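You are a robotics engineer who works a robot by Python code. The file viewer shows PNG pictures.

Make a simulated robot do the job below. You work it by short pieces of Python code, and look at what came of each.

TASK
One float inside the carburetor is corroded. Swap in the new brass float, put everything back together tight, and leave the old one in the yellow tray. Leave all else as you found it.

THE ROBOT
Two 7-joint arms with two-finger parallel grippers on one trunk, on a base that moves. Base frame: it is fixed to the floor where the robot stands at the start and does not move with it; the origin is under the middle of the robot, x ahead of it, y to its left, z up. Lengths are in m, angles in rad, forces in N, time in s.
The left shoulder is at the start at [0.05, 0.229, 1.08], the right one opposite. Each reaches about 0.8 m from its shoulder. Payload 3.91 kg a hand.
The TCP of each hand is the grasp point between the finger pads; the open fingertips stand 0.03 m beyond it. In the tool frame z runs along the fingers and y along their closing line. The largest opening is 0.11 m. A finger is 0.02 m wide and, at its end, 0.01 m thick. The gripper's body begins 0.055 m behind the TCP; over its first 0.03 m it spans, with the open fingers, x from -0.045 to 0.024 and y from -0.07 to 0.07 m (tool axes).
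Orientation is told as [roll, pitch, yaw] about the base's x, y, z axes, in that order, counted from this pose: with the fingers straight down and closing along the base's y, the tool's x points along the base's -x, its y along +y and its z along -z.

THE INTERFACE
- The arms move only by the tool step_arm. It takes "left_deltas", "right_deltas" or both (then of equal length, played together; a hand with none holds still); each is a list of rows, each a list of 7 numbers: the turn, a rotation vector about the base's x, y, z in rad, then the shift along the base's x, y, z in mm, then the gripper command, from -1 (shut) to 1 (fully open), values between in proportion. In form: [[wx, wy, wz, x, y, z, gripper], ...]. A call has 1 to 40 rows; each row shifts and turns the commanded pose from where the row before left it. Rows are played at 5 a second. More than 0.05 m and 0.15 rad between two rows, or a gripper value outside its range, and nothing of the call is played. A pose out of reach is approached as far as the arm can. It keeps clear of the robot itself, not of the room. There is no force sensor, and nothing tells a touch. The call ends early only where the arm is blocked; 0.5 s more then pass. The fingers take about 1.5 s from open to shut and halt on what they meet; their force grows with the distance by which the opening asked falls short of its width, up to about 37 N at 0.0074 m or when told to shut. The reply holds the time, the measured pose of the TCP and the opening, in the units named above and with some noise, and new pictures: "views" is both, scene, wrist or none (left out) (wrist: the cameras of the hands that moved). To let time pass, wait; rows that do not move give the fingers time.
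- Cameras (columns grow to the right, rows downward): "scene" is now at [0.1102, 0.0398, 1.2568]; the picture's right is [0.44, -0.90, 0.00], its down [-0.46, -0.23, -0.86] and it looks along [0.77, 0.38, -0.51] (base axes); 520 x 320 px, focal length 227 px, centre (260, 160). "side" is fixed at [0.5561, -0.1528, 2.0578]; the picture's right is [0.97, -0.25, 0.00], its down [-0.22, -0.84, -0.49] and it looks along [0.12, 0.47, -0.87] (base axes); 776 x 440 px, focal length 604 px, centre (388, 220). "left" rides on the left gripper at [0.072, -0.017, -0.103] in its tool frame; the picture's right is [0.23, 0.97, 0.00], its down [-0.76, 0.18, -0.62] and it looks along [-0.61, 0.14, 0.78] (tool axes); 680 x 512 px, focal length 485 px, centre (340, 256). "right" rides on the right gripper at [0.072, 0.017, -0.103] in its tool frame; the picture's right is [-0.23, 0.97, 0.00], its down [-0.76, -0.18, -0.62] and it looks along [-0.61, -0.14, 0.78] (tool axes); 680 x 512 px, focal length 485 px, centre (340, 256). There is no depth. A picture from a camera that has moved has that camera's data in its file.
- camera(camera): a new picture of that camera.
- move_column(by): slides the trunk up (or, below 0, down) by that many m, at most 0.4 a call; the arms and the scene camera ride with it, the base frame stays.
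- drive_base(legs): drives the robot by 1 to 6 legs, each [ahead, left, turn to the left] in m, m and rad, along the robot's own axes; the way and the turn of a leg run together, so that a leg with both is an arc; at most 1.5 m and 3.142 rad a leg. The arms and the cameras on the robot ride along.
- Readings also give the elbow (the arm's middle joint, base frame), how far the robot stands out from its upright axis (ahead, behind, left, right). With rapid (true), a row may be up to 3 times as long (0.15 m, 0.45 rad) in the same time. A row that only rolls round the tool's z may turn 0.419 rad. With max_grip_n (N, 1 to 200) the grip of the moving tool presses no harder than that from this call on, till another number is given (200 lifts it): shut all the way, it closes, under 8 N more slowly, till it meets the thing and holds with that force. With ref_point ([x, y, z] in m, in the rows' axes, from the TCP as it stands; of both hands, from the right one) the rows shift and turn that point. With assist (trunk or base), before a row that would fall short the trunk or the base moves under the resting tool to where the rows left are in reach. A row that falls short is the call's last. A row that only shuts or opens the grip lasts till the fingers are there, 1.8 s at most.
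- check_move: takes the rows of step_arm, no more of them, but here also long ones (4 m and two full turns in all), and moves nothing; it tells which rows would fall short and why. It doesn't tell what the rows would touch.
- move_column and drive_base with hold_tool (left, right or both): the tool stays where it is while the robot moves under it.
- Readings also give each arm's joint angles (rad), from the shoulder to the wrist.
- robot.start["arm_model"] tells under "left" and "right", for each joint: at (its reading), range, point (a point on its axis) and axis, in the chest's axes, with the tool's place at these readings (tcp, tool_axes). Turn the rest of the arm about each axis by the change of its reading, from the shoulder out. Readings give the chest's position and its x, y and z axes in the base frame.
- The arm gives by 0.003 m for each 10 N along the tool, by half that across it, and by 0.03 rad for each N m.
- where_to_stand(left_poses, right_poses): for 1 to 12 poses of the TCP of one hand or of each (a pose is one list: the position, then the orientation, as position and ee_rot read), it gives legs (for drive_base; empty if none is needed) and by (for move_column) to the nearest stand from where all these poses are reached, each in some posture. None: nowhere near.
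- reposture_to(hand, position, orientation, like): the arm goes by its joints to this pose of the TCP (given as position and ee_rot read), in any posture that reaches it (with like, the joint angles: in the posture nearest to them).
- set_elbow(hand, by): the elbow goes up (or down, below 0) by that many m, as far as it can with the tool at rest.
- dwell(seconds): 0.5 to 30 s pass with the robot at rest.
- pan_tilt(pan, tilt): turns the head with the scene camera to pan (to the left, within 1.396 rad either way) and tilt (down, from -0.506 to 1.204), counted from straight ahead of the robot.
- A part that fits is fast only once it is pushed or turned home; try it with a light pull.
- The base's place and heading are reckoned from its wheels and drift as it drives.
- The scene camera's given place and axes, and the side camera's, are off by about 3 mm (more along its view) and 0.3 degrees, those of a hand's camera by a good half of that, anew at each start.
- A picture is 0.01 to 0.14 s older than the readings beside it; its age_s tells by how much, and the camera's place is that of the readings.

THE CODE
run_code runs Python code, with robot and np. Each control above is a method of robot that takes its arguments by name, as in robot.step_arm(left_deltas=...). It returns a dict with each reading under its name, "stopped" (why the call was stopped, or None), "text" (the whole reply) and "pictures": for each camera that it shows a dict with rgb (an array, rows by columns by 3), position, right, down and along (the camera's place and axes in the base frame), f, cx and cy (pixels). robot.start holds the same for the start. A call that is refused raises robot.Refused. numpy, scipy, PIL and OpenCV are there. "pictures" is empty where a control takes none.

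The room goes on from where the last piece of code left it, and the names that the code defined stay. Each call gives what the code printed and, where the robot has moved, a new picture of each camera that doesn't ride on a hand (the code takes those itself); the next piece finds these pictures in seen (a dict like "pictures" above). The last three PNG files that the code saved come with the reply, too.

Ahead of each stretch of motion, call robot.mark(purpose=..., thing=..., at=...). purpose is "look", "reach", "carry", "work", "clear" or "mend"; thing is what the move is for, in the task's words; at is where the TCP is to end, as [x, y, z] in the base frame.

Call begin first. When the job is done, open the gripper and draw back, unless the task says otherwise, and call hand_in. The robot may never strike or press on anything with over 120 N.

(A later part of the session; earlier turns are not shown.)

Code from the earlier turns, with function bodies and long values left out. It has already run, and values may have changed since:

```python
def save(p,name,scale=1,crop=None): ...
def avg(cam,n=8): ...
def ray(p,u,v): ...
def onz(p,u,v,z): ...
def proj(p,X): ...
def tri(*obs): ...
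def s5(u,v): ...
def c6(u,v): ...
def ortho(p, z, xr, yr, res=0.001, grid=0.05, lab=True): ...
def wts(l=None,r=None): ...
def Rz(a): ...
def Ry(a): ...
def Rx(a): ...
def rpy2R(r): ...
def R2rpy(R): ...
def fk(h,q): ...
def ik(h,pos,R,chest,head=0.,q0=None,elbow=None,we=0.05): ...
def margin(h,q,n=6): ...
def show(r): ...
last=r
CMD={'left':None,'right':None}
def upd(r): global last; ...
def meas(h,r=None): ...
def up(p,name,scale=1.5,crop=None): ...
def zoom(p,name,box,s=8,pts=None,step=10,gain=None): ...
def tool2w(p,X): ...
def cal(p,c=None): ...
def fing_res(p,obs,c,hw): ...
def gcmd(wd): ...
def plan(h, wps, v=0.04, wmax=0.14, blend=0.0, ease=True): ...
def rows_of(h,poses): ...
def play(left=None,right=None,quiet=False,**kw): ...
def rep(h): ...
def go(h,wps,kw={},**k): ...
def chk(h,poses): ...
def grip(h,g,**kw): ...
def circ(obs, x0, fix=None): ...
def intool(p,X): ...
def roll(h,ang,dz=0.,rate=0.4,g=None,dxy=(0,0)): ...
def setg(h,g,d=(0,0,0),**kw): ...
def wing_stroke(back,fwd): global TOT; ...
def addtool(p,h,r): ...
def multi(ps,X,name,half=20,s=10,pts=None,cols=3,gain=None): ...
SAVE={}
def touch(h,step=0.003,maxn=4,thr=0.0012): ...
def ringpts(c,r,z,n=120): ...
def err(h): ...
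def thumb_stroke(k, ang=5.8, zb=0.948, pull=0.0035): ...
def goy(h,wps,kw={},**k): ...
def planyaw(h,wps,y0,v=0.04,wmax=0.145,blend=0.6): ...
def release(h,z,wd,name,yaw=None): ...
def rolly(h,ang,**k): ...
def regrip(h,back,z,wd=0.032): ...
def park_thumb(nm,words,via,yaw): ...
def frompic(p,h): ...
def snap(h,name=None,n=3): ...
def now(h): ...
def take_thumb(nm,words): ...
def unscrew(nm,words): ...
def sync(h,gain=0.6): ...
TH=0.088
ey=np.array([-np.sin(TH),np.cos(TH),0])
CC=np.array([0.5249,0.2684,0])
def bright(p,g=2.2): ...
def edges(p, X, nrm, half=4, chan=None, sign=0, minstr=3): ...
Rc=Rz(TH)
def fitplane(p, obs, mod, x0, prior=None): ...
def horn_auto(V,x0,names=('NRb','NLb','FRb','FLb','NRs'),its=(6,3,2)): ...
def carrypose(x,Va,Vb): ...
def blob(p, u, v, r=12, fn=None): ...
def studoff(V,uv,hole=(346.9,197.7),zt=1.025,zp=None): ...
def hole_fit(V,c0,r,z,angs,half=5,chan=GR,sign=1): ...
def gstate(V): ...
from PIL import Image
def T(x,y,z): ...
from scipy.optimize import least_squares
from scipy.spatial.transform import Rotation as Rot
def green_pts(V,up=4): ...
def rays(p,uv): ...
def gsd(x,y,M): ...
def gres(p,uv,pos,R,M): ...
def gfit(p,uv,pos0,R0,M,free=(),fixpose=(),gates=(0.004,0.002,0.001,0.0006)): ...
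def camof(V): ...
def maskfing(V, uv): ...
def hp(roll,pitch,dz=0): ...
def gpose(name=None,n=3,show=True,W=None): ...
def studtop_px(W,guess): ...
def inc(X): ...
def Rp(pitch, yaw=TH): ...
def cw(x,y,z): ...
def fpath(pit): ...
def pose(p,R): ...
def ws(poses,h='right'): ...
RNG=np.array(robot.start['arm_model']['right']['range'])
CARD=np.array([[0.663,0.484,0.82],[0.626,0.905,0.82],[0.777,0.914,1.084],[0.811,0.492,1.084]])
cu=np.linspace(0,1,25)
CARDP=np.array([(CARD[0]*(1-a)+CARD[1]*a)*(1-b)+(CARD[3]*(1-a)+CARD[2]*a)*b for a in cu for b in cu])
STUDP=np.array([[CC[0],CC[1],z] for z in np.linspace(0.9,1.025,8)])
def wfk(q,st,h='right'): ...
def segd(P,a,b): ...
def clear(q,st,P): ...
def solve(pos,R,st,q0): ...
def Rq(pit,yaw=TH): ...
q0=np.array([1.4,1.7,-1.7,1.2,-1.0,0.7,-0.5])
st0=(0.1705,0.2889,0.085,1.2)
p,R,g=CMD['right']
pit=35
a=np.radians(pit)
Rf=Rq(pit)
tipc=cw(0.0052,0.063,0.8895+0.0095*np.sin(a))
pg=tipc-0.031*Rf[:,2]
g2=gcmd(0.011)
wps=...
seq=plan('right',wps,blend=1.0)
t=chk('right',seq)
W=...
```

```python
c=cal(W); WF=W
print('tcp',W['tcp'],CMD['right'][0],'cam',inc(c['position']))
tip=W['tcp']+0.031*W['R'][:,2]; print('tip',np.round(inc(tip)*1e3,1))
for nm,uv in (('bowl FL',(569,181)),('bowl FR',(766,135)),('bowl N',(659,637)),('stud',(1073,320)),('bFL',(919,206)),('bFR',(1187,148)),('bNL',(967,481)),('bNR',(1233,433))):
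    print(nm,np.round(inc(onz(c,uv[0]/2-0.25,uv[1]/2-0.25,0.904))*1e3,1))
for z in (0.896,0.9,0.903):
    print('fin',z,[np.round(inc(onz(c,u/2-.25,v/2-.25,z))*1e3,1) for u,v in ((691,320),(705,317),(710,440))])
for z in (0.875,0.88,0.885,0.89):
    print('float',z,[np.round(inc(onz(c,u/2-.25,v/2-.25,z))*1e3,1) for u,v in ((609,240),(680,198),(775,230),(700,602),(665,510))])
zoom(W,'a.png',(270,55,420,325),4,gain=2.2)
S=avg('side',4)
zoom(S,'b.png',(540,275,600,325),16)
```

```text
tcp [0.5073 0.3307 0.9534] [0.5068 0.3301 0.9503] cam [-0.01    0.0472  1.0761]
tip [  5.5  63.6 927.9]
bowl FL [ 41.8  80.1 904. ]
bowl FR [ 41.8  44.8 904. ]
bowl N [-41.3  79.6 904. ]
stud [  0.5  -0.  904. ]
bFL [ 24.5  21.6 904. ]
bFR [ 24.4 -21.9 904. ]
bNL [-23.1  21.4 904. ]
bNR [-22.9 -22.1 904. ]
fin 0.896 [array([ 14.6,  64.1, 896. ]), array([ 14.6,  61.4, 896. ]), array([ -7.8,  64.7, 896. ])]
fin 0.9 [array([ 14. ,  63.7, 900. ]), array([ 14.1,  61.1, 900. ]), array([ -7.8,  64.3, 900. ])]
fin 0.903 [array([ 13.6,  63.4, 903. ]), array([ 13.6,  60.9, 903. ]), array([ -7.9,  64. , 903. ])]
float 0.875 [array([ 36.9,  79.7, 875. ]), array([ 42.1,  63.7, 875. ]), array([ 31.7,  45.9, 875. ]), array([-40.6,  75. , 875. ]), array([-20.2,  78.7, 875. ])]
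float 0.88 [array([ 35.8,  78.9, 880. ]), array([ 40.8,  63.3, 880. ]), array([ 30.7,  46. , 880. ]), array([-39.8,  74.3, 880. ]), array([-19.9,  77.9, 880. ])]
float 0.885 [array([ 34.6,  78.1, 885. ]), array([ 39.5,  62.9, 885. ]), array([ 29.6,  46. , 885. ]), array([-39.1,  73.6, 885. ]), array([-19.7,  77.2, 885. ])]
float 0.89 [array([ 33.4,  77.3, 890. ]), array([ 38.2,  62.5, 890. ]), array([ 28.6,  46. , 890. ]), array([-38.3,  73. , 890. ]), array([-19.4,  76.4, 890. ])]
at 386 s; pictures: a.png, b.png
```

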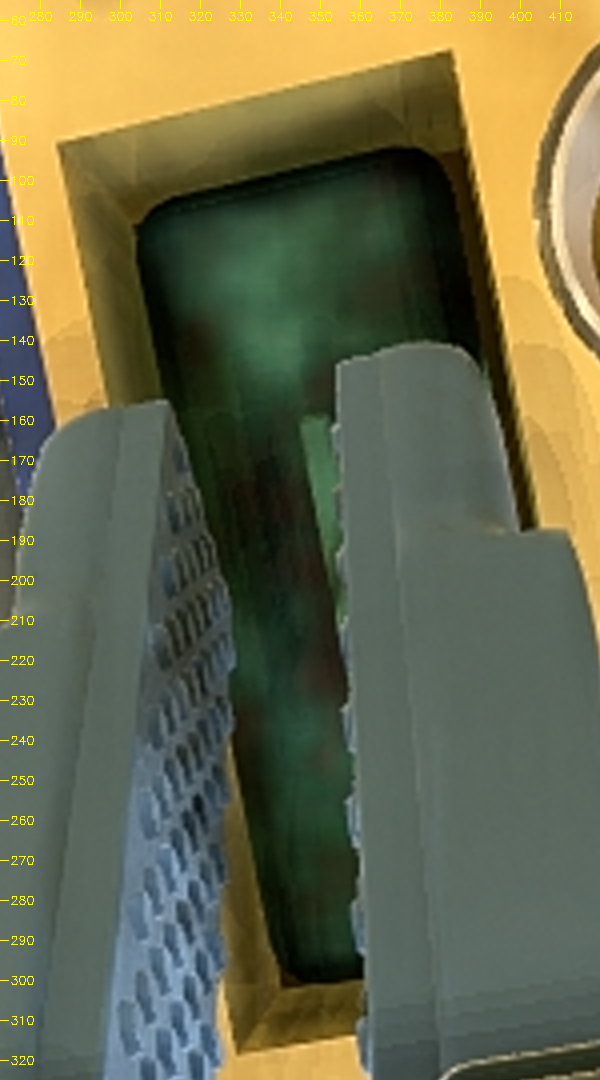

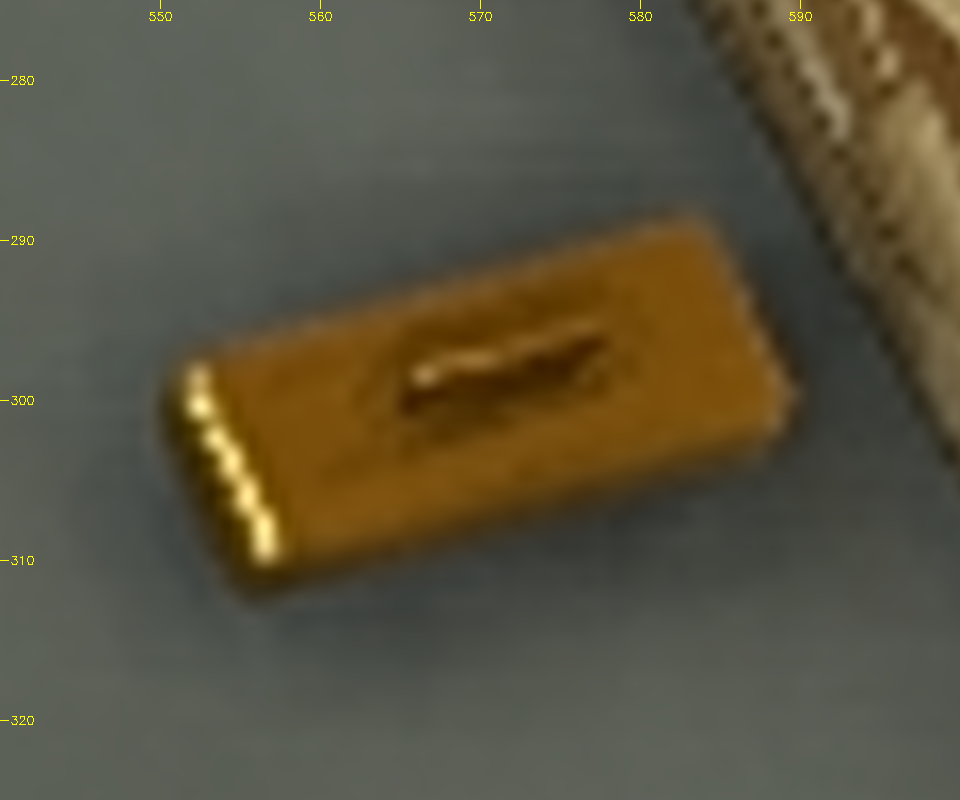

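```python
from scipy import ndimage as ndi
def bowl_off(W,show=True):
    # carb frame offset from the two near/far-left booster circles seen in the hand camera
    c=cal(W); a=W['rgb'].astype(float)
    s=(a[...,0]-a[...,2])/(a[...,0]+a[...,2]+10)   # brass high, steel low
    outs=[]
    for (bx,by,r) in ((0.0238,0.0218,0.0182),(-0.0238,0.0218,0.0159),(0.0238,-0.0218,0.0182),(-0.0238,-0.0218,0.0159)):
        ctr=np.array([bx,by])
        for it in range(2):
            P=[]
            for t in np.linspace(0,2*np.pi,48,endpoint=False):
                rr=np.linspace(r+0.004,r-0.004,41) if it==0 else np.linspace(r+0.002,r-0.002,41)
                X=np.array([cw(ctr[0]+x*np.cos(t),ctr[1]+x*np.sin(t),0.904) for x in rr])
                uv=np.array([proj(c,x) for x in X])
                if uv[:,0].min()<2 or uv[:,0].max()>677 or uv[:,1].min()<2 or (uv[:,1]>380-uv[:,0]*0.155).any(): continue
                v=ndi.map_coordinates(s,[uv[:,1],uv[:,0]],order=1)
                if v[:4].mean()<0.25: continue
                k=np.where(v<v[:4].mean()*0.6)[0]
                if len(k)==0 or k[0]==0: continue
                P.append([ctr[0]+rr[k[0]]*np.cos(t),ctr[1]+rr[k[0]]*np.sin(t)])
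            if len(P)<20: ctr=None;break
            P=np.array(P)
            f=least_squares(lambda x:(np.hypot(P[:,0]-x[0],P[:,1]-x[1])-x[2])*1e3,[ctr[0],ctr[1],r],loss='cauchy',f_scale=0.15,x_scale=1e-3)
            ctr=f.x[:2]; r=f.x[2]
        if ctr is not None: outs.append(np.r_[bx,by,ctr,r])
    outs=np.array(outs)
    off=(outs[:,2:4]-outs[:,:2]).mean(0)
    tip=inc(W['tcp']+0.031*W['R'][:,2])
    if show: print('circles',np.round(outs*1e3,1).tolist(),'\n off',np.round(off*1e3,2),'tip in carb',np.round((tip-np.r_[off,0])*1e3,1),'w',W['w'])
    return off,tip-np.r_[off,0],outs
off,tp,_=bowl_off(W)
p,R,g=CMD['right']
d=Rc@np.array([0.0052-tp[0],0.0626-tp[1],0])+np.array([0,0,-0.016])
go('right',[(p+d,R,g,0.006)])
W=snap('right','f_rim',3); off,tp,_=bowl_off(W)
zoom(W,'a.png',(250,30,450,330),3,gain=2.0)
```

```text
circles [[23.8, 21.8, 23.8, 21.7, 17.7], [-23.8, 21.8, -23.2, 21.7, 15.0], [23.8, -21.8, 24.1, -21.2, 18.0]] 
 off [0.28 0.13] tip in carb [  5.3  63.5 927.9] w 0.0111
right t 387.9 pos [0.5066 0.3298 0.9369] err mm [-0.2  0.6  2.6] rpy [0.003, 0.613, -3.052] rot err [-0.002 -0.002 -0.   ] w 0.0111 q [1.84, -0.06, -2.15, 2.17, -2.18, 1.35, 2.4]
circles [[23.8, 21.8, 23.1, 22.1, 17.7], [-23.8, 21.8, -24.2, 22.4, 14.9]] 
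 off [-0.54  0.44] tip in carb [  5.2  62.  910.9] w 0.0111
at 388 s; pictures: scene, side, a.png
```

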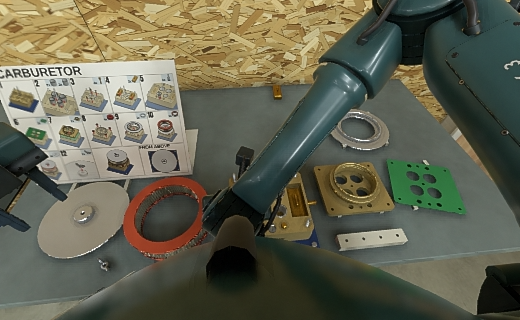

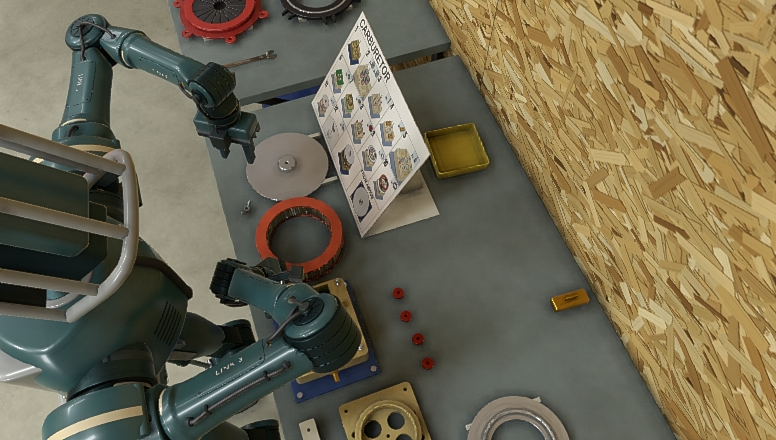

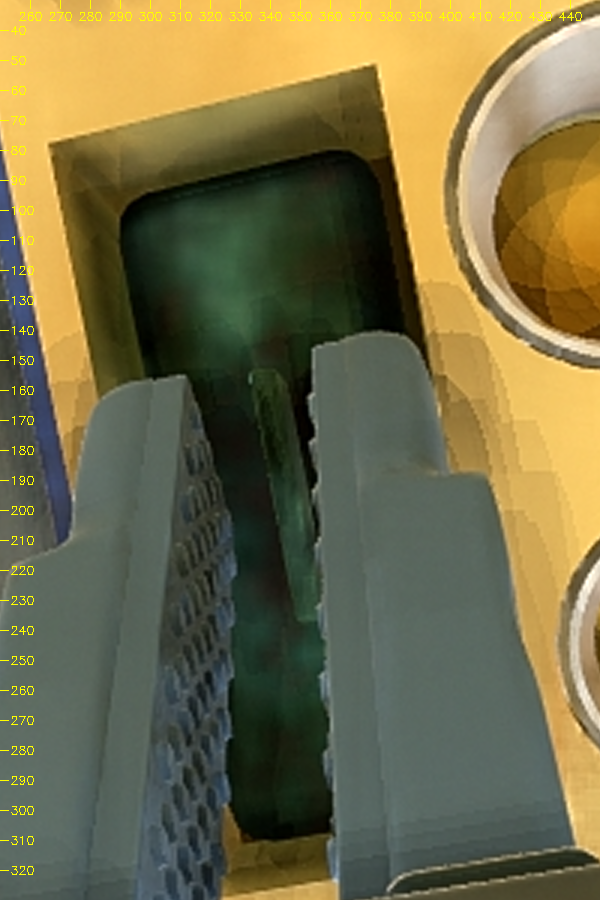

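```python
p,R,g=CMD['right']
go('right',[(p+0.0003*ey+np.array([0,0,-0.015]),R,g,0.005)])
W=snap('right','f_in',3); off,tp,_=bowl_off(W)
zoom(W,'a.png',(250,30,450,330),3,gain=2.0)
if abs(tp[1]-0.0624)<0.002 and tp[2]<0.899:
    grip('right',-1,max_grip_n=20)
    W=snap('right','f_grip',3); off,tp,_=bowl_off(W)
    SAVE['float_on']=dict(p=CMD['right'][0].copy(),R=R.copy(),pic=W,tip=tp)
    zoom(W,'b.png',(250,30,450,330),3,gain=2.0)
```

```text
right t 389.2 pos [0.5074 0.331  0.922 ] err mm [0.6 1.5 2.7] rpy [0.005, 0.613, -3.052] rot err [-0.004 -0.002 -0.001] w 0.0111 q [1.8, -0.07, -2.18, 2.15, -2.22, 1.35, 2.41]
circles [[23.8, 21.8, 23.2, 22.5, 17.8], [-23.8, 21.8, -24.2, 22.0, 15.1]] 
 off [-0.51  0.46] tip in carb [  5.6  63.  895.4] w 0.0111
right t 390.0 pos [0.5073 0.3311 0.9222] err mm [0.5 1.6 2.9] rpy [0.005, 0.613, -3.053] rot err [-0.004 -0.002 -0.002] w 0.0021 q [1.8, -0.07, -2.18, 2.15, -2.22, 1.35, 2.41]
circles [[23.8, 21.8, 23.2, 22.5, 17.8], [-23.8, 21.8, -24.2, 22.0, 15.1]] 
 off [-0.46  0.47] tip in carb [  5.5  63.1 895.6] w 0.0021
at 390 s; pictures: scene, side, a.png, b.png
```

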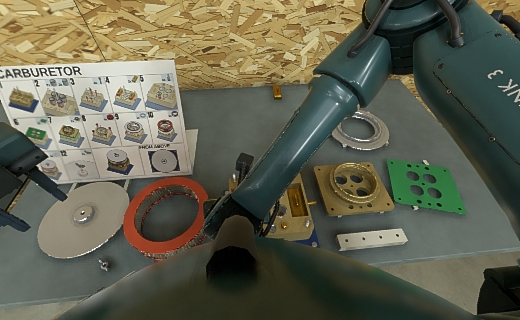

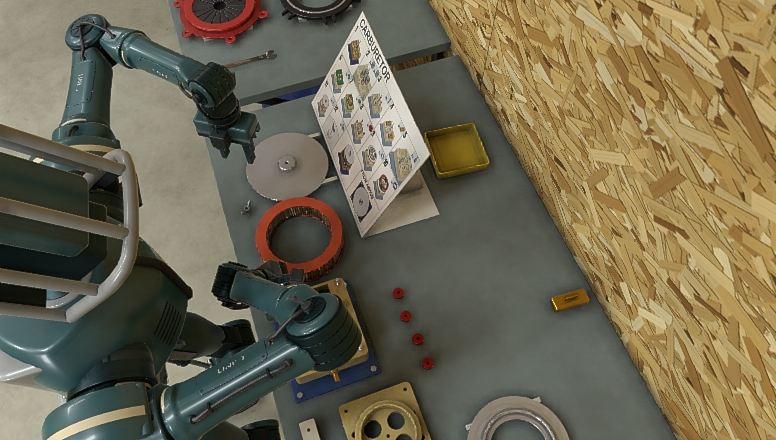

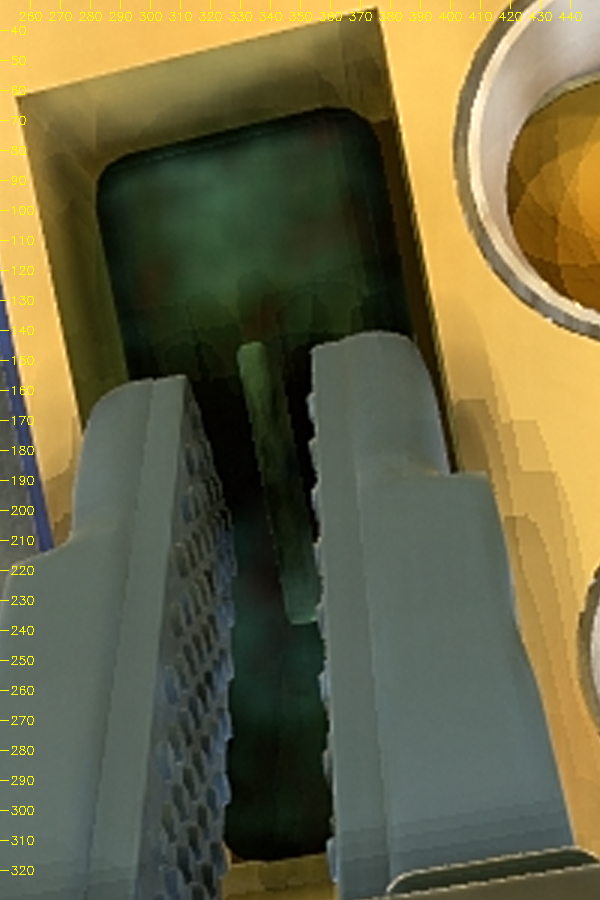

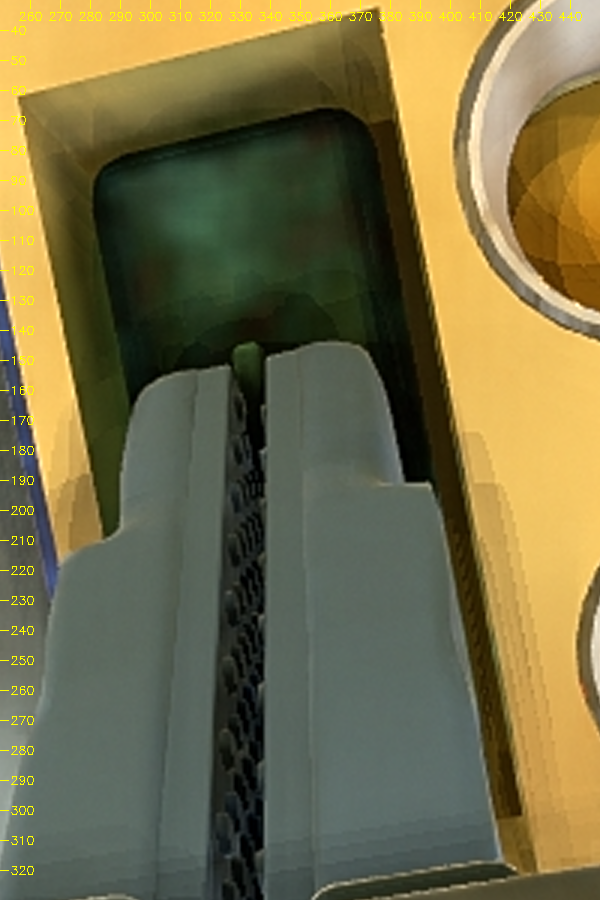

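```python
p,R,g=CMD['right']
robot.mark(purpose='carry',thing='corroded float',at=[0.955,0.63,0.875])
go('right',[(p+np.array([0,-0.0003,0.012]),R,-1,0.004),(p+np.array([0,-0.0003,0.050]),R,-1,0.008)])
W=snap('right','f_out',4); off,tp,_=bowl_off(W)
Image.fromarray(np.clip(W['rgb']*1.5,0,255).astype(np.uint8)).resize((1360,1024),Image.LANCZOS).save('a.png')
S=avg('side',4); zoom(S,'b.png',(250,250,370,350),8,gain=1.5)
```

```text
right t 392.3 pos [0.5073 0.3292 0.9718] err mm [0.5 0.  2.5] rpy [0.005, 0.611, -3.053] rot err [-0.004 -0.    -0.002] w 0.0021 q [1.92, -0.02, -2.08, 2.21, -2.09, 1.35, 2.35]
circles [[23.8, 21.8, 24.2, 21.8, 17.8], [-23.8, 21.8, -23.2, 21.9, 15.0], [23.8, -21.8, 24.3, -21.4, 18.0]] 
 off [0.48 0.15] tip in carb [  5.   61.2 946.4] w 0.0021
at 392 s; pictures: scene, side, a.png, b.png
```

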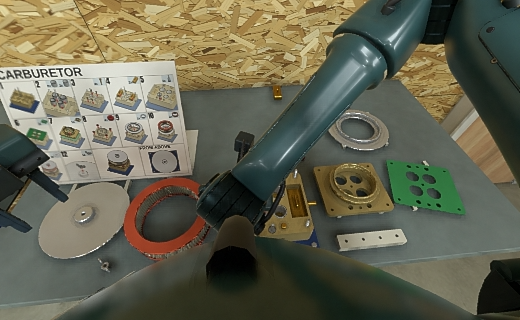

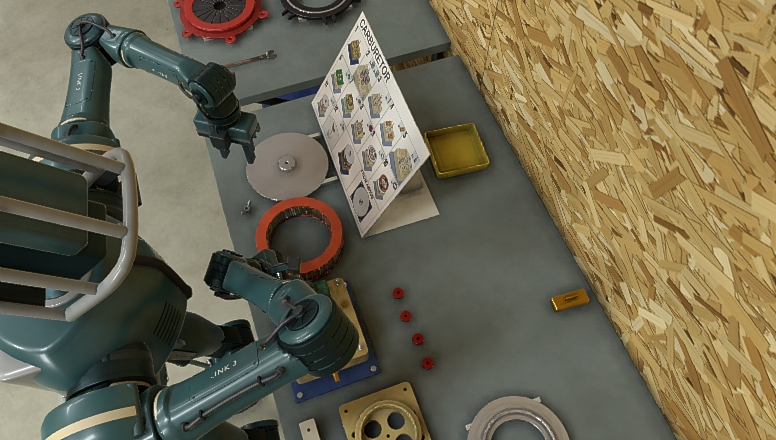

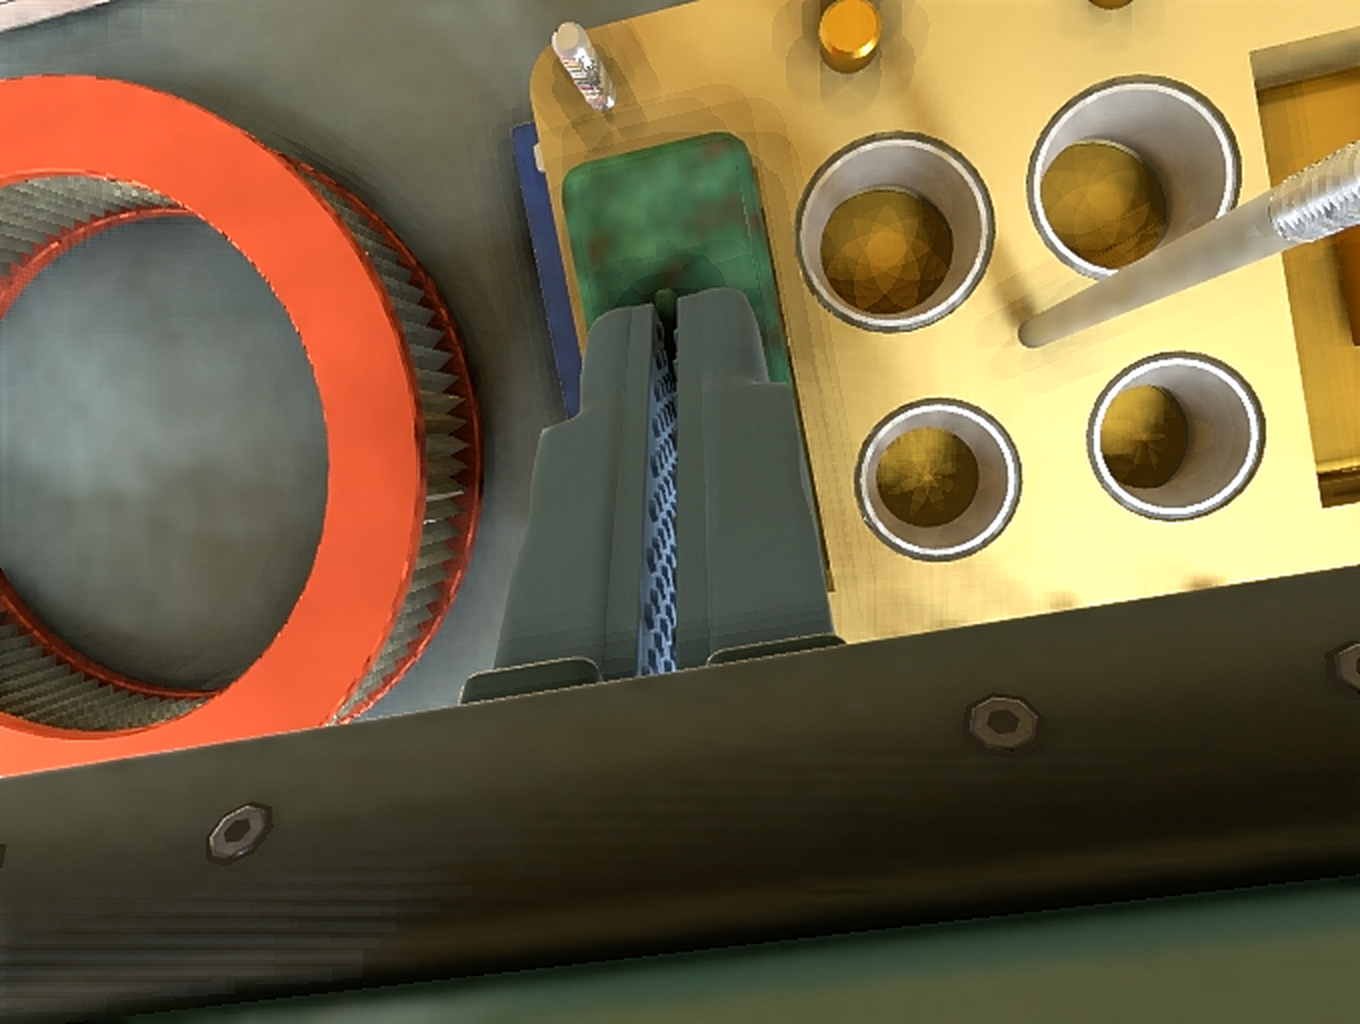

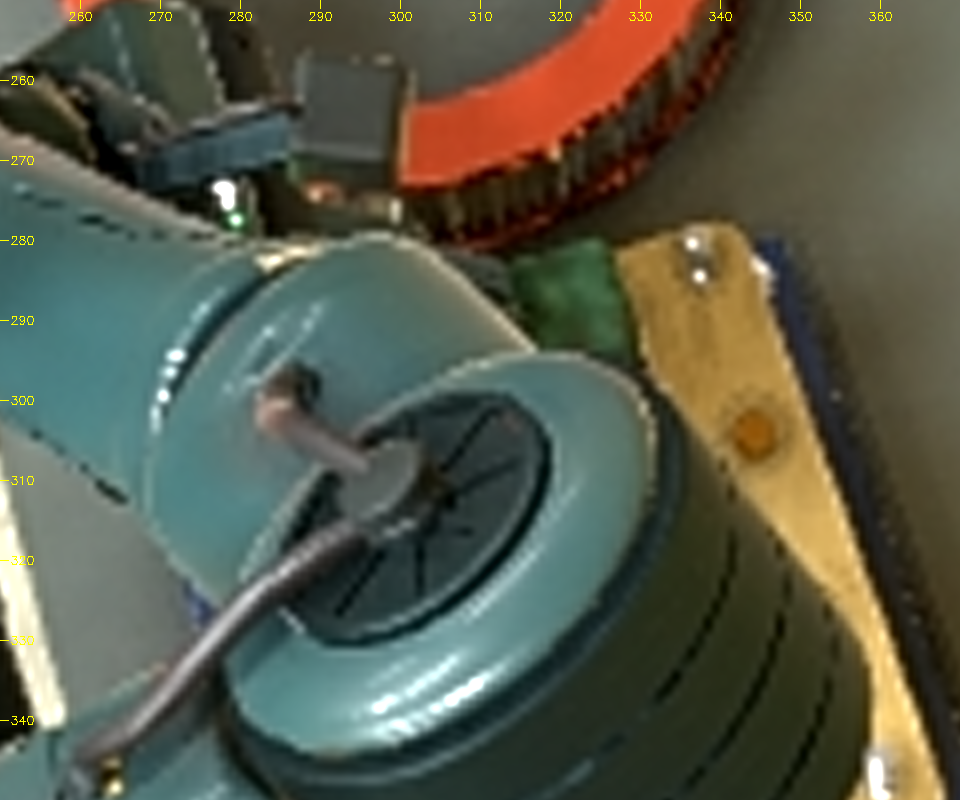

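```python
p,R,g=CMD['right']
H1=np.array([0.835,0.35,1.02]); RH1=Rq(35,0.35)
wps=[(p+np.array([0.004,0.002,0.06]),R,-1,0.015),(p+np.array([0.09,0.012,0.085]),R,-1,0.03),(H1,RH1,-1,0.035)]
seq=plan('right',wps,blend=1.0)
t=chk('right',seq); print(len(seq),t[:400])
if t.startswith('every'):
    play(right=seq)
    q=np.array(last['right_joint angles']); print(last['right_elbow'])
    # simulate the turn with least joint change
    for th,x,y in ((0.4,.17,.288),(0.7,.17,.288),(1.0,.17,.288),(1.2,.17,.288),(1.38,.17,.288),(1.38,.222,.275)):
        st=(x,y,th,1.2); q,e,pts=solve(H1,RH1,st,q)
        print(st,'%.3f'%e,np.round(q,2),'stud %.3f'%clear(q,st,STUDP),np.round(pts[3],2))
```

```text
16 every row is in reach
right t 396.0 pos [0.8356 0.3498 1.0212] err mm [ 0.6 -0.2  1.2] rpy [0.007, 0.61, -2.791] rot err [-0.006 -0.001 -0.003] w 0.0021 q [1.71, 0.08, -1.95, 1.01, -1.69, 0.87, 0.81]
[0.5499, 0.0859, 1.2377]
(0.17, 0.288, 0.4, 1.2) 0.000 [ 1.84  0.59 -2.06  1.47 -1.88  0.91  1.11] stud 0.197 [0.61 0.05 1.26]
(0.17, 0.288, 0.7, 1.2) 0.000 [ 1.95  1.1  -2.14  1.79 -2.04  1.03  1.21] stud 0.199 [0.64 0.04 1.25]
(0.17, 0.288, 1.0, 1.2) 0.000 [ 1.98  1.69 -2.02  2.01 -2.17  1.23  1.08] stud 0.154 [0.64 0.03 1.18]
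(0.17, 0.288, 1.2, 1.2) 0.000 [ 1.93  2.08 -1.87  2.1  -2.19  1.29  0.94] stud 0.128 [0.62 0.04 1.15]
(0.17, 0.288, 1.38, 1.2) 0.000 [ 1.88  2.39 -1.74  2.13 -2.17  1.29  0.81] stud 0.111 [0.59 0.05 1.13]
(0.222, 0.275, 1.38, 1.2) 0.000 [ 1.87  2.43 -1.76  2.32 -2.22  1.37  0.95] stud 0.107 [0.63 0.03 1.13]
at 396 s; pictures: scene, side
```

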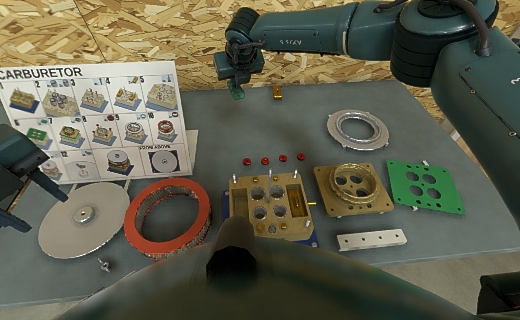

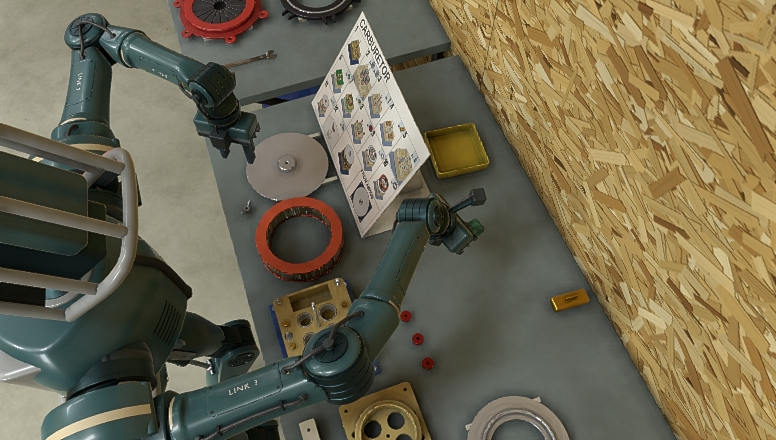

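```python
REF=dict(scene=avg('scene',8),side=avg('side',6),base=list(last['robot x, y, heading']),chest=list(last['chest position']),axes=last['chest axes'],left=[x.copy() if hasattr(x,'copy') else x for x in CMD['left']],leftm=(list(last['left_position']),list(last['left_ee_rot'])))
robot.mark(purpose='carry',thing='corroded float',at=[0.955,0.63,0.875])
r=robot.drive_base(legs=[[0,0,1.30]],hold_tool='right')
print(r['text']); last=r
```

```text
clock: 407.1
left_position: [-0.0933, 0.6258, 1.0587]
left_ee_rot: [-0.001, -0.001, -0.736]
left_width: 0.0459
left_joint angles: [1.499, 1.457, -1.306, 2.381, -1.433, 1.71, 1.906]
left_elbow: [-0.3432, 0.4657, 1.2059]
right_position: [0.8313, 0.3793, 1.0222]
right_ee_rot: [0.001, 0.611, -2.745]
right_width: 0.0021
right_joint angles: [2.164, 2.445, -1.796, 2.135, -2.258, 1.471, 0.661]
right_elbow: [0.593, 0.0947, 1.072]
trunk travel left (down, up): [-0.423, 0.08]
robot x, y, heading: [0.1715, 0.2881, 1.431]
stands out: [0.357, 0.295, 0.598, 0.669]
chest position: [0.1694, 0.2876, 1.2026]
chest axes: [[0.14, 0.9901, 0.0001], [-0.9901, 0.14, 0.0], [0.0, -0.0001, 1.0]]
head pan, tilt: [-0.099, 0.878]
at 407 s; pictures: scene, side
```

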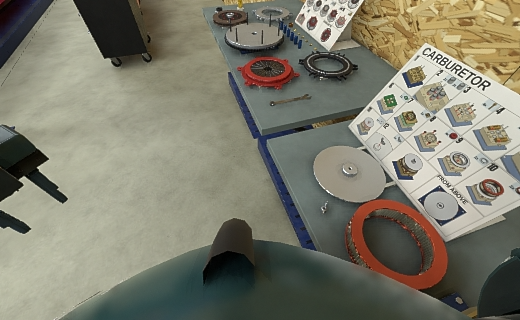

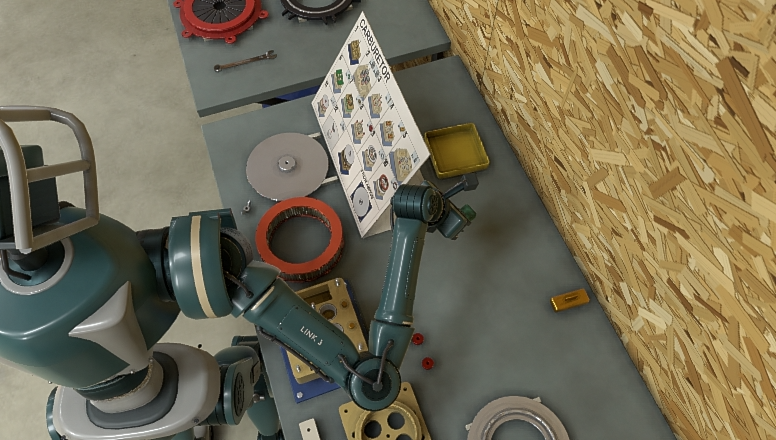

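```python
W=snap('right','f_turned',3); c=cal(W)
Image.fromarray(np.clip(W['rgb']*1.2,0,255).astype(np.uint8)).resize((1360,1024),Image.LANCZOS).save('a.png')
S=avg('side',4); C=avg('scene',6)
zoom(S,'b.png',(340,100,520,260),6,gain=1.2)
for uv in [(423.5,132),(474,123),(489.5,167.5),(437.5,178.5)]: print('tray',onz(S,*uv,0.845))
print('card corner',onz(S,430.5,156.5,1.084),'foot',onz(S,439.5,214.5,0.821),onz(S,362.5,237.5,0.821))
print('scene: lid',onz(C,349.5,169,0.846),'side lid',onz(S,286.5,162.5,0.846))
print('scene: wing',onz(C,324.5,208.5,0.83),'side wing',onz(S,246,209,0.83))
print('scene: cardfoot',onz(C,445,240,0.821))
st=(0.1694,0.2876,1.431,1.2026)
q=np.array(last['right_joint angles']); print('stud clr',clear(q,st,STUDP),'card',clear(q,st,CARDP))
```

```text
tray [0.8778 0.7212 0.845 ]
tray [1.0089 0.7159 0.845 ]
tray [1.0017 0.5782 0.845 ]
tray [0.8711 0.5799 0.845 ]
card corner [0.8108 0.4881 1.084 ] foot [0.8524 0.4967 0.821 ] [0.6628 0.4835 0.821 ]
scene: lid [0.5282 0.707  0.846 ] side lid [0.5305 0.7166 0.846 ]
scene: wing [0.4165 0.6172 0.83  ] side wing [0.415  0.6218 0.83  ]
scene: cardfoot [0.6616 0.4781 0.821 ]
stud clr 0.07445930153162461 card 0.05483142811675283
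at 407 s; pictures: a.png, b.png
```

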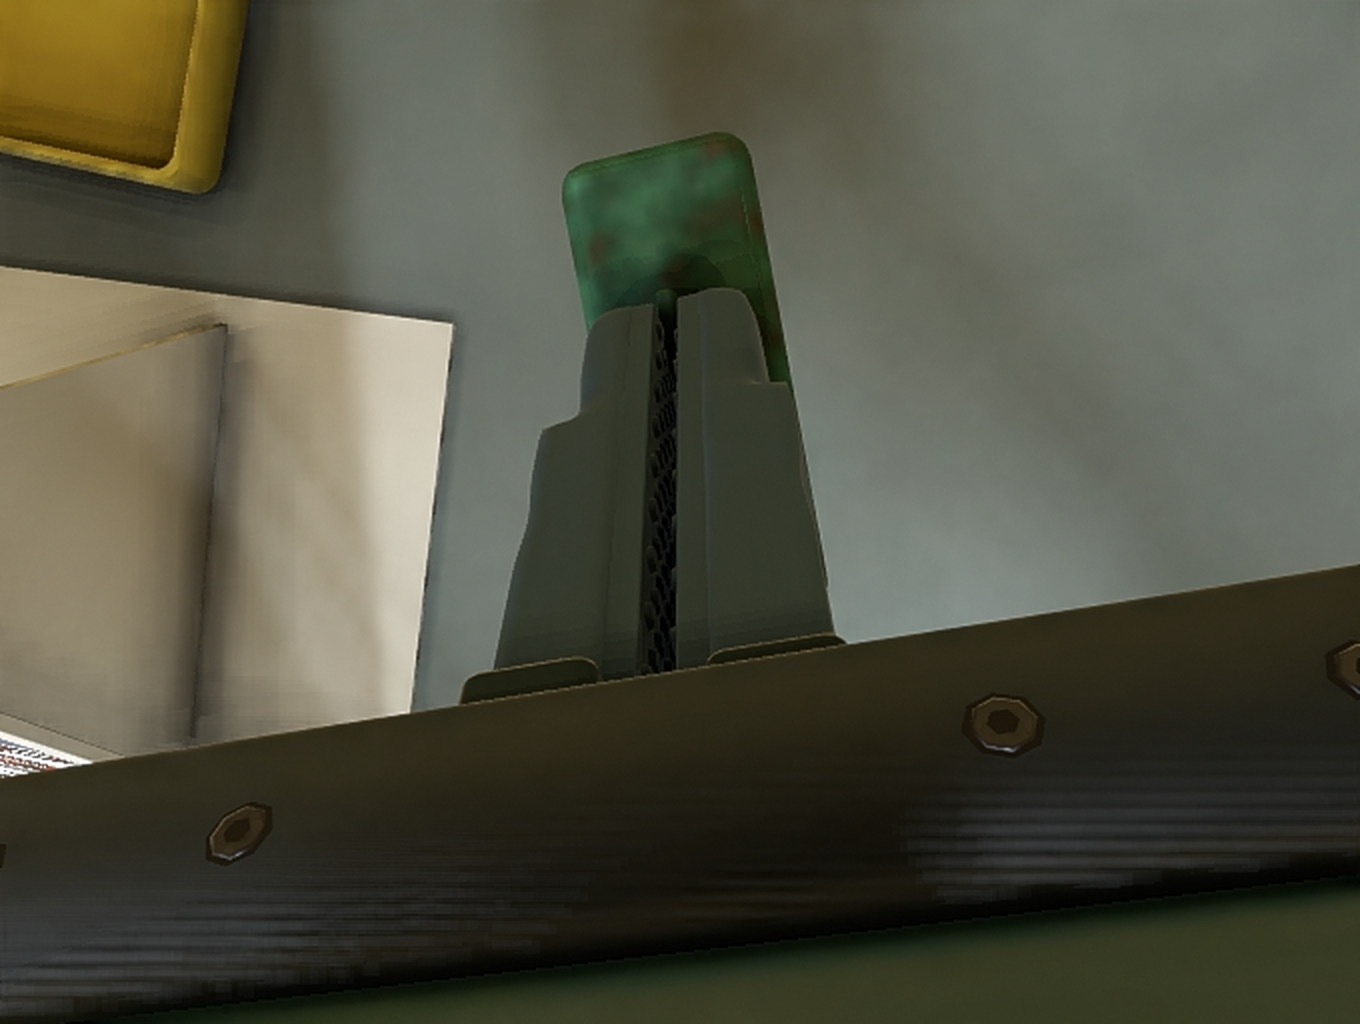

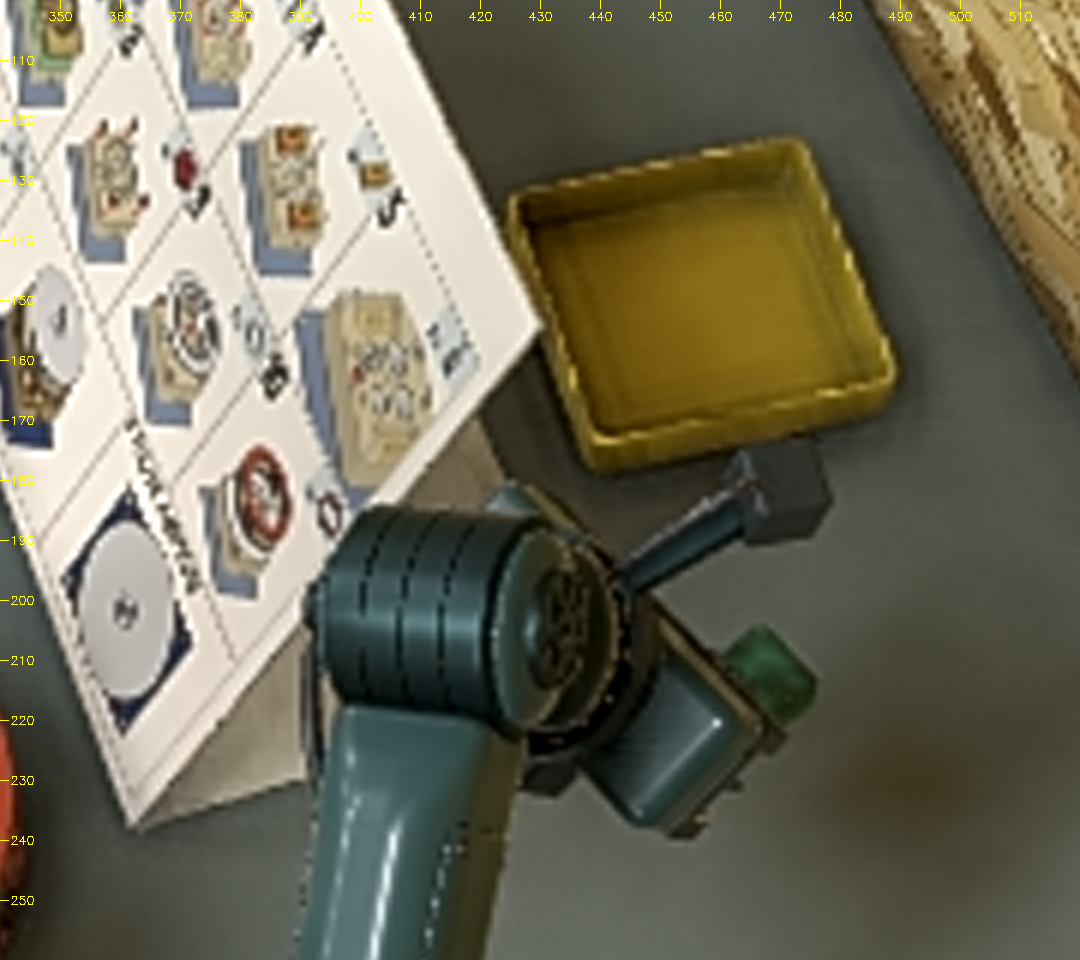

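```python
print('hand cam: foot',onz(c,226,161.2,0.821),'tray corner inner',onz(c,82,85,0.845))
CMD['right']=[np.array(last['right_position'])*0.5+W['tcp']*0.5,W['R'].copy(),-1]
CMD['left']=[np.array(last['left_position']),rpy2R(last['left_ee_rot']),CMD['left'][2]]
def solve0(pos,R,st,q0):
    def f(q):
        t,Rr_,pts=wfk(q,st)
        return np.r_[(t-pos)*100,Rot.from_matrix(Rr_@R.T).as_rotvec()*20,(q-q0)*0.05]
    s=least_squares(f,np.clip(q0,RNG[:,0]+0.06,RNG[:,1]-0.06),bounds=(RNG[:,0]+0.05,RNG[:,1]-0.05))
    t,Rr_,pts=wfk(s.x,st)
    return s.x,np.linalg.norm(t-pos),pts
def sim(seq,st,q,every=2):
    for i,(p_,R_,g_) in enumerate(seq):
        q,e,pts=solve0(p_,R_,st,q)
        if i%every==0 or i==len(seq)-1: print(i,np.round(p_,3),'%.3f'%e,np.round(q,2),'card %.3f stud %.3f'%(clear(q,st,CARDP),clear(q,st,STUDP)),'elbow',np.round(pts[3],2))
    return q
for pit,yaw in ((46,1.4),):
    Rt=Rq(pit,yaw); tcpT=np.array([0.964,0.640,0.861])-0.031*Rt[:,2]
    wps=[(np.array([0.93,0.40,1.0]),Rq(40,0.85),-1,0.03),(np.array([0.968,0.50,0.96]),Rq(pit,1.3),-1,0.03),(tcpT+np.array([0.001,-0.02,0.04]),Rt,-1,0.02),(tcpT,Rt,-1,0.01)]
    seq=plan('right',wps,blend=1.0)
    print(tcpT,len(seq),chk('right',seq)[:400]); sim(seq,st,q)
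```

```text
hand cam: foot [0.8544 0.4915 0.821 ] tray corner inner [0.8829 0.5875 0.845 ]
[0.9602 0.618  0.8825] 19 every row is in reach
0 [0.841 0.381 1.02 ] 0.000 [ 2.17  2.44 -1.8   2.09 -2.24  1.43  0.6 ] card 0.052 stud 0.074 elbow [0.59 0.09 1.07]
2 [0.894 0.392 1.008] 0.000 [ 2.2   2.38 -1.82  1.83 -2.09  1.22  0.2 ] card 0.058 stud 0.069 elbow [0.61 0.11 1.07]
4 [0.936 0.419 0.993] 0.000 [ 2.29  2.27 -1.89  1.55 -1.88  1.1  -0.22] card 0.071 stud 0.061 elbow [0.63 0.14 1.07]
6 [0.956 0.469 0.972] 0.000 [ 2.47  2.15 -2.07  1.29 -1.68  1.05 -0.58] card 0.074 stud 0.053 elbow [0.66 0.18 1.08]
8 [0.967 0.514 0.955] 0.000 [ 2.7   2.05 -2.32  1.06 -1.53  1.04 -0.85] card 0.086 stud 0.053 elbow [0.68 0.22 1.08]
10 [0.965 0.551 0.941] 0.001 [ 2.92  2.03 -2.52  0.98 -1.56  1.02 -0.88] card 0.081 stud 0.051 elbow [0.68 0.25 1.07]
12 [0.962 0.586 0.927] 0.023 [ 2.92  2.09 -2.52  1.08 -1.63  0.96 -0.84] card 0.062 stud 0.039 elbow [0.67 0.25 1.06]
14 [0.961 0.604 0.911] 0.039 [ 2.92  2.14 -2.52  1.12 -1.67  0.92 -0.83] card 0.057 stud 0.029 elbow [0.66 0.25 1.05]
16 [0.96  0.613 0.893] 0.049 [ 2.92  2.18 -2.52  1.14 -1.69  0.89 -0.84] card 0.057 stud 0.021 elbow [0.66 0.25 1.03]
18 [0.96  0.618 0.883] 0.055 [ 2.92  2.21 -2.52  1.15 -1.71  0.87 -0.84] card 0.058 stud 0.016 elbow [0.65 0.25 1.03]
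at 407 s; pictures: scene, side
```

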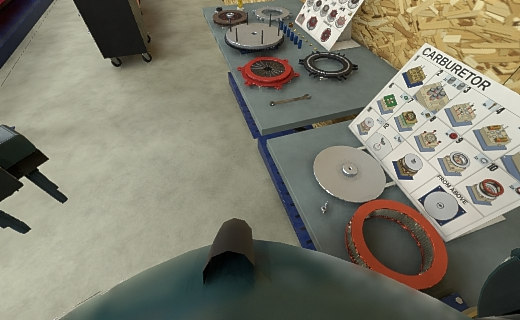

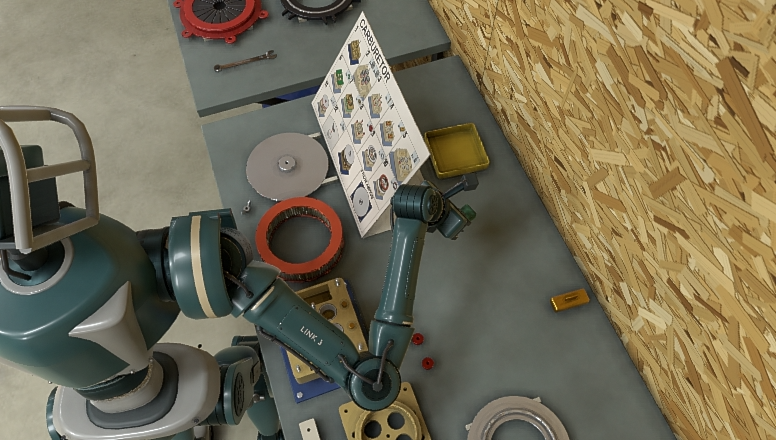

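```python
r=robot.set_elbow(hand='right',by=0.11); last=r
print({k:r[k] for k in ('right_position','right_joint angles','right_elbow','chest position','stopped','clock')})
q=np.array(r['right_joint angles'])
CMD['right'][0]=(CMD['right'][0]*2+np.array(r['right_position']))/3
seq=plan('right',wps,blend=1.0)
print(len(seq),chk('right',seq)[:400]); _=sim(seq,st,q)
```

```text
{'right_position': [0.8313, 0.3797, 1.022], 'right_joint angles': [1.71, 2.382, -1.705, 2.133, -2.133, 1.175, 0.878], 'right_elbow': [0.6009, 0.0654, 1.1721], 'chest position': [0.171, 0.2888, 1.205], 'stopped': None, 'clock': 408.4}
19 every row is in reach
0 [0.841 0.381 1.02 ] 0.000 [ 1.71  2.37 -1.7   2.09 -2.11  1.14  0.81] card 0.052 stud 0.120 elbow [0.6  0.07 1.17]
2 [0.894 0.392 1.008] 0.000 [ 1.76  2.31 -1.75  1.83 -1.92  0.93  0.36] card 0.058 stud 0.114 elbow [0.62 0.08 1.16]
4 [0.936 0.419 0.993] 0.000 [ 1.89  2.2  -1.85  1.55 -1.65  0.84 -0.16] card 0.071 stud 0.100 elbow [0.64 0.11 1.15]
6 [0.956 0.469 0.972] 0.000 [ 2.1   2.05 -2.04  1.29 -1.4   0.84 -0.59] card 0.074 stud 0.086 elbow [0.67 0.16 1.13]
8 [0.967 0.514 0.955] 0.000 [ 2.36  1.92 -2.34  1.06 -1.18  0.85 -0.9 ] card 0.086 stud 0.081 elbow [0.69 0.21 1.13]
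10 [0.965 0.55  0.941] 0.000 [ 2.12  1.69 -2.52  0.97 -0.62  0.67 -1.13] card 0.084 stud 0.107 elbow [0.71 0.25 1.18]
12 [0.962 0.586 0.927] 0.000 [ 1.78  1.48 -2.5   0.85 -0.08  0.64 -1.4 ] card 0.055 stud 0.118 elbow [0.71 0.3  1.2 ]
14 [0.961 0.604 0.911] 0.000 [ 1.58  1.38 -2.45  0.76  0.14  0.66 -1.51] card 0.035 stud 0.118 elbow [0.71 0.33 1.19]
16 [0.96  0.613 0.893] 0.000 [ 1.43  1.31 -2.4   0.68  0.28  0.68 -1.57] card 0.023 stud 0.116 elbow [0.71 0.35 1.18]
18 [0.96  0.618 0.883] 0.000 [ 1.34  1.27 -2.37  0.62  0.35  0.7  -1.6 ] card 0.016 stud 0.113 elbow [0.71 0.36 1.16]
at 408 s; pictures: scene, side
```

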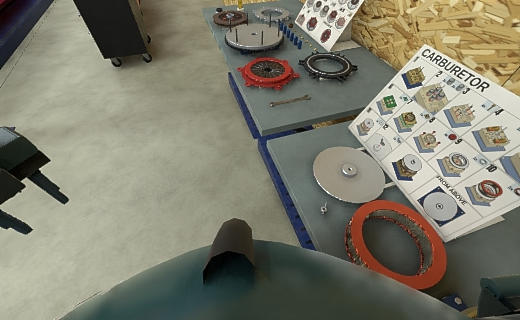

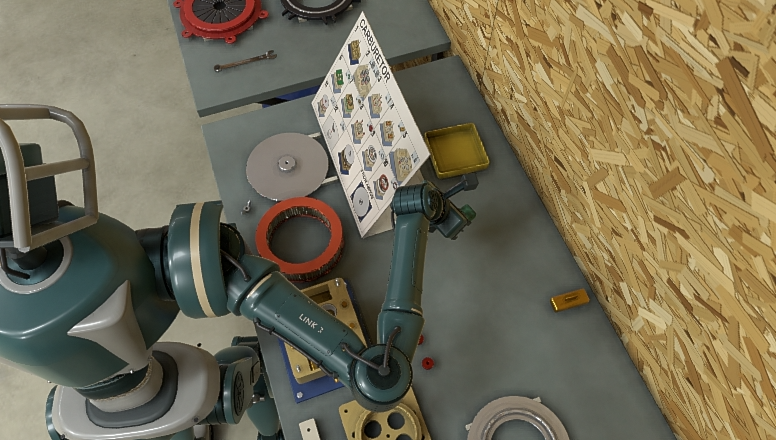

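```python
Rt=Rq(48,1.4); tcpT=np.array([0.966,0.640,0.862])-0.031*Rt[:,2]
wps=[(np.array([0.93,0.40,1.0]),Rq(40,0.85),-1,0.03),(np.array([0.968,0.50,0.96]),Rq(46,1.3),-1,0.03),(tcpT+np.array([0.002,-0.028,0.04]),Rt,-1,0.02)]
go('right',wps,blend=1.0)
q=np.array(last['right_joint angles']); print(last['right_elbow'],'card',clear(q,st,CARDP),'stud',clear(q,st,STUDP))
seq=plan('right',[(tcpT+np.array([0,0,0.018]),Rt,-1,0.012),(tcpT,Rt,-1,0.008)]); _=sim(seq,st,q)
W=snap('right','f_tray',3); c=cal(W)
Image.fromarray(np.clip(W['rgb']*1.2,0,255).astype(np.uint8)).resize((1360,1024),Image.LANCZOS).save('a.png')
S=avg('side',2); zoom(S,'b.png',(340,100,520,260),6,gain=1.2)
```

```text
right t 411.9 pos [0.9658 0.5879 0.9248] err mm [ 1.7 -1.4  2.1] rpy [-0.001, 0.835, -1.74] rot err [-0.003  0.001  0.002] w 0.0021 q [1.78, 1.45, -2.57, 0.82, 0.09, 0.66, -1.52]
[0.7146, 0.3106, 1.1931] card 0.05514178980318046 stud 0.11924326081793779
0 [0.964 0.592 0.92 ] 0.000 [ 1.68  1.43 -2.52  0.8   0.15  0.66 -1.55] card 0.050 stud 0.119 elbow [0.71 0.32 1.19]
2 [0.963 0.609 0.907] 0.000 [ 1.53  1.35 -2.47  0.72  0.3   0.68 -1.61] card 0.032 stud 0.118 elbow [0.71 0.34 1.18]
4 [0.962 0.617 0.892] 0.000 [ 1.4   1.29 -2.42  0.64  0.41  0.7  -1.65] card 0.021 stud 0.115 elbow [0.71 0.36 1.17]
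6 [0.962 0.617 0.883] 0.000 [ 1.33  1.26 -2.4   0.6   0.47  0.71 -1.67] card 0.019 stud 0.112 elbow [0.71 0.36 1.16]
at 412 s; pictures: scene, side, a.png, b.png
```

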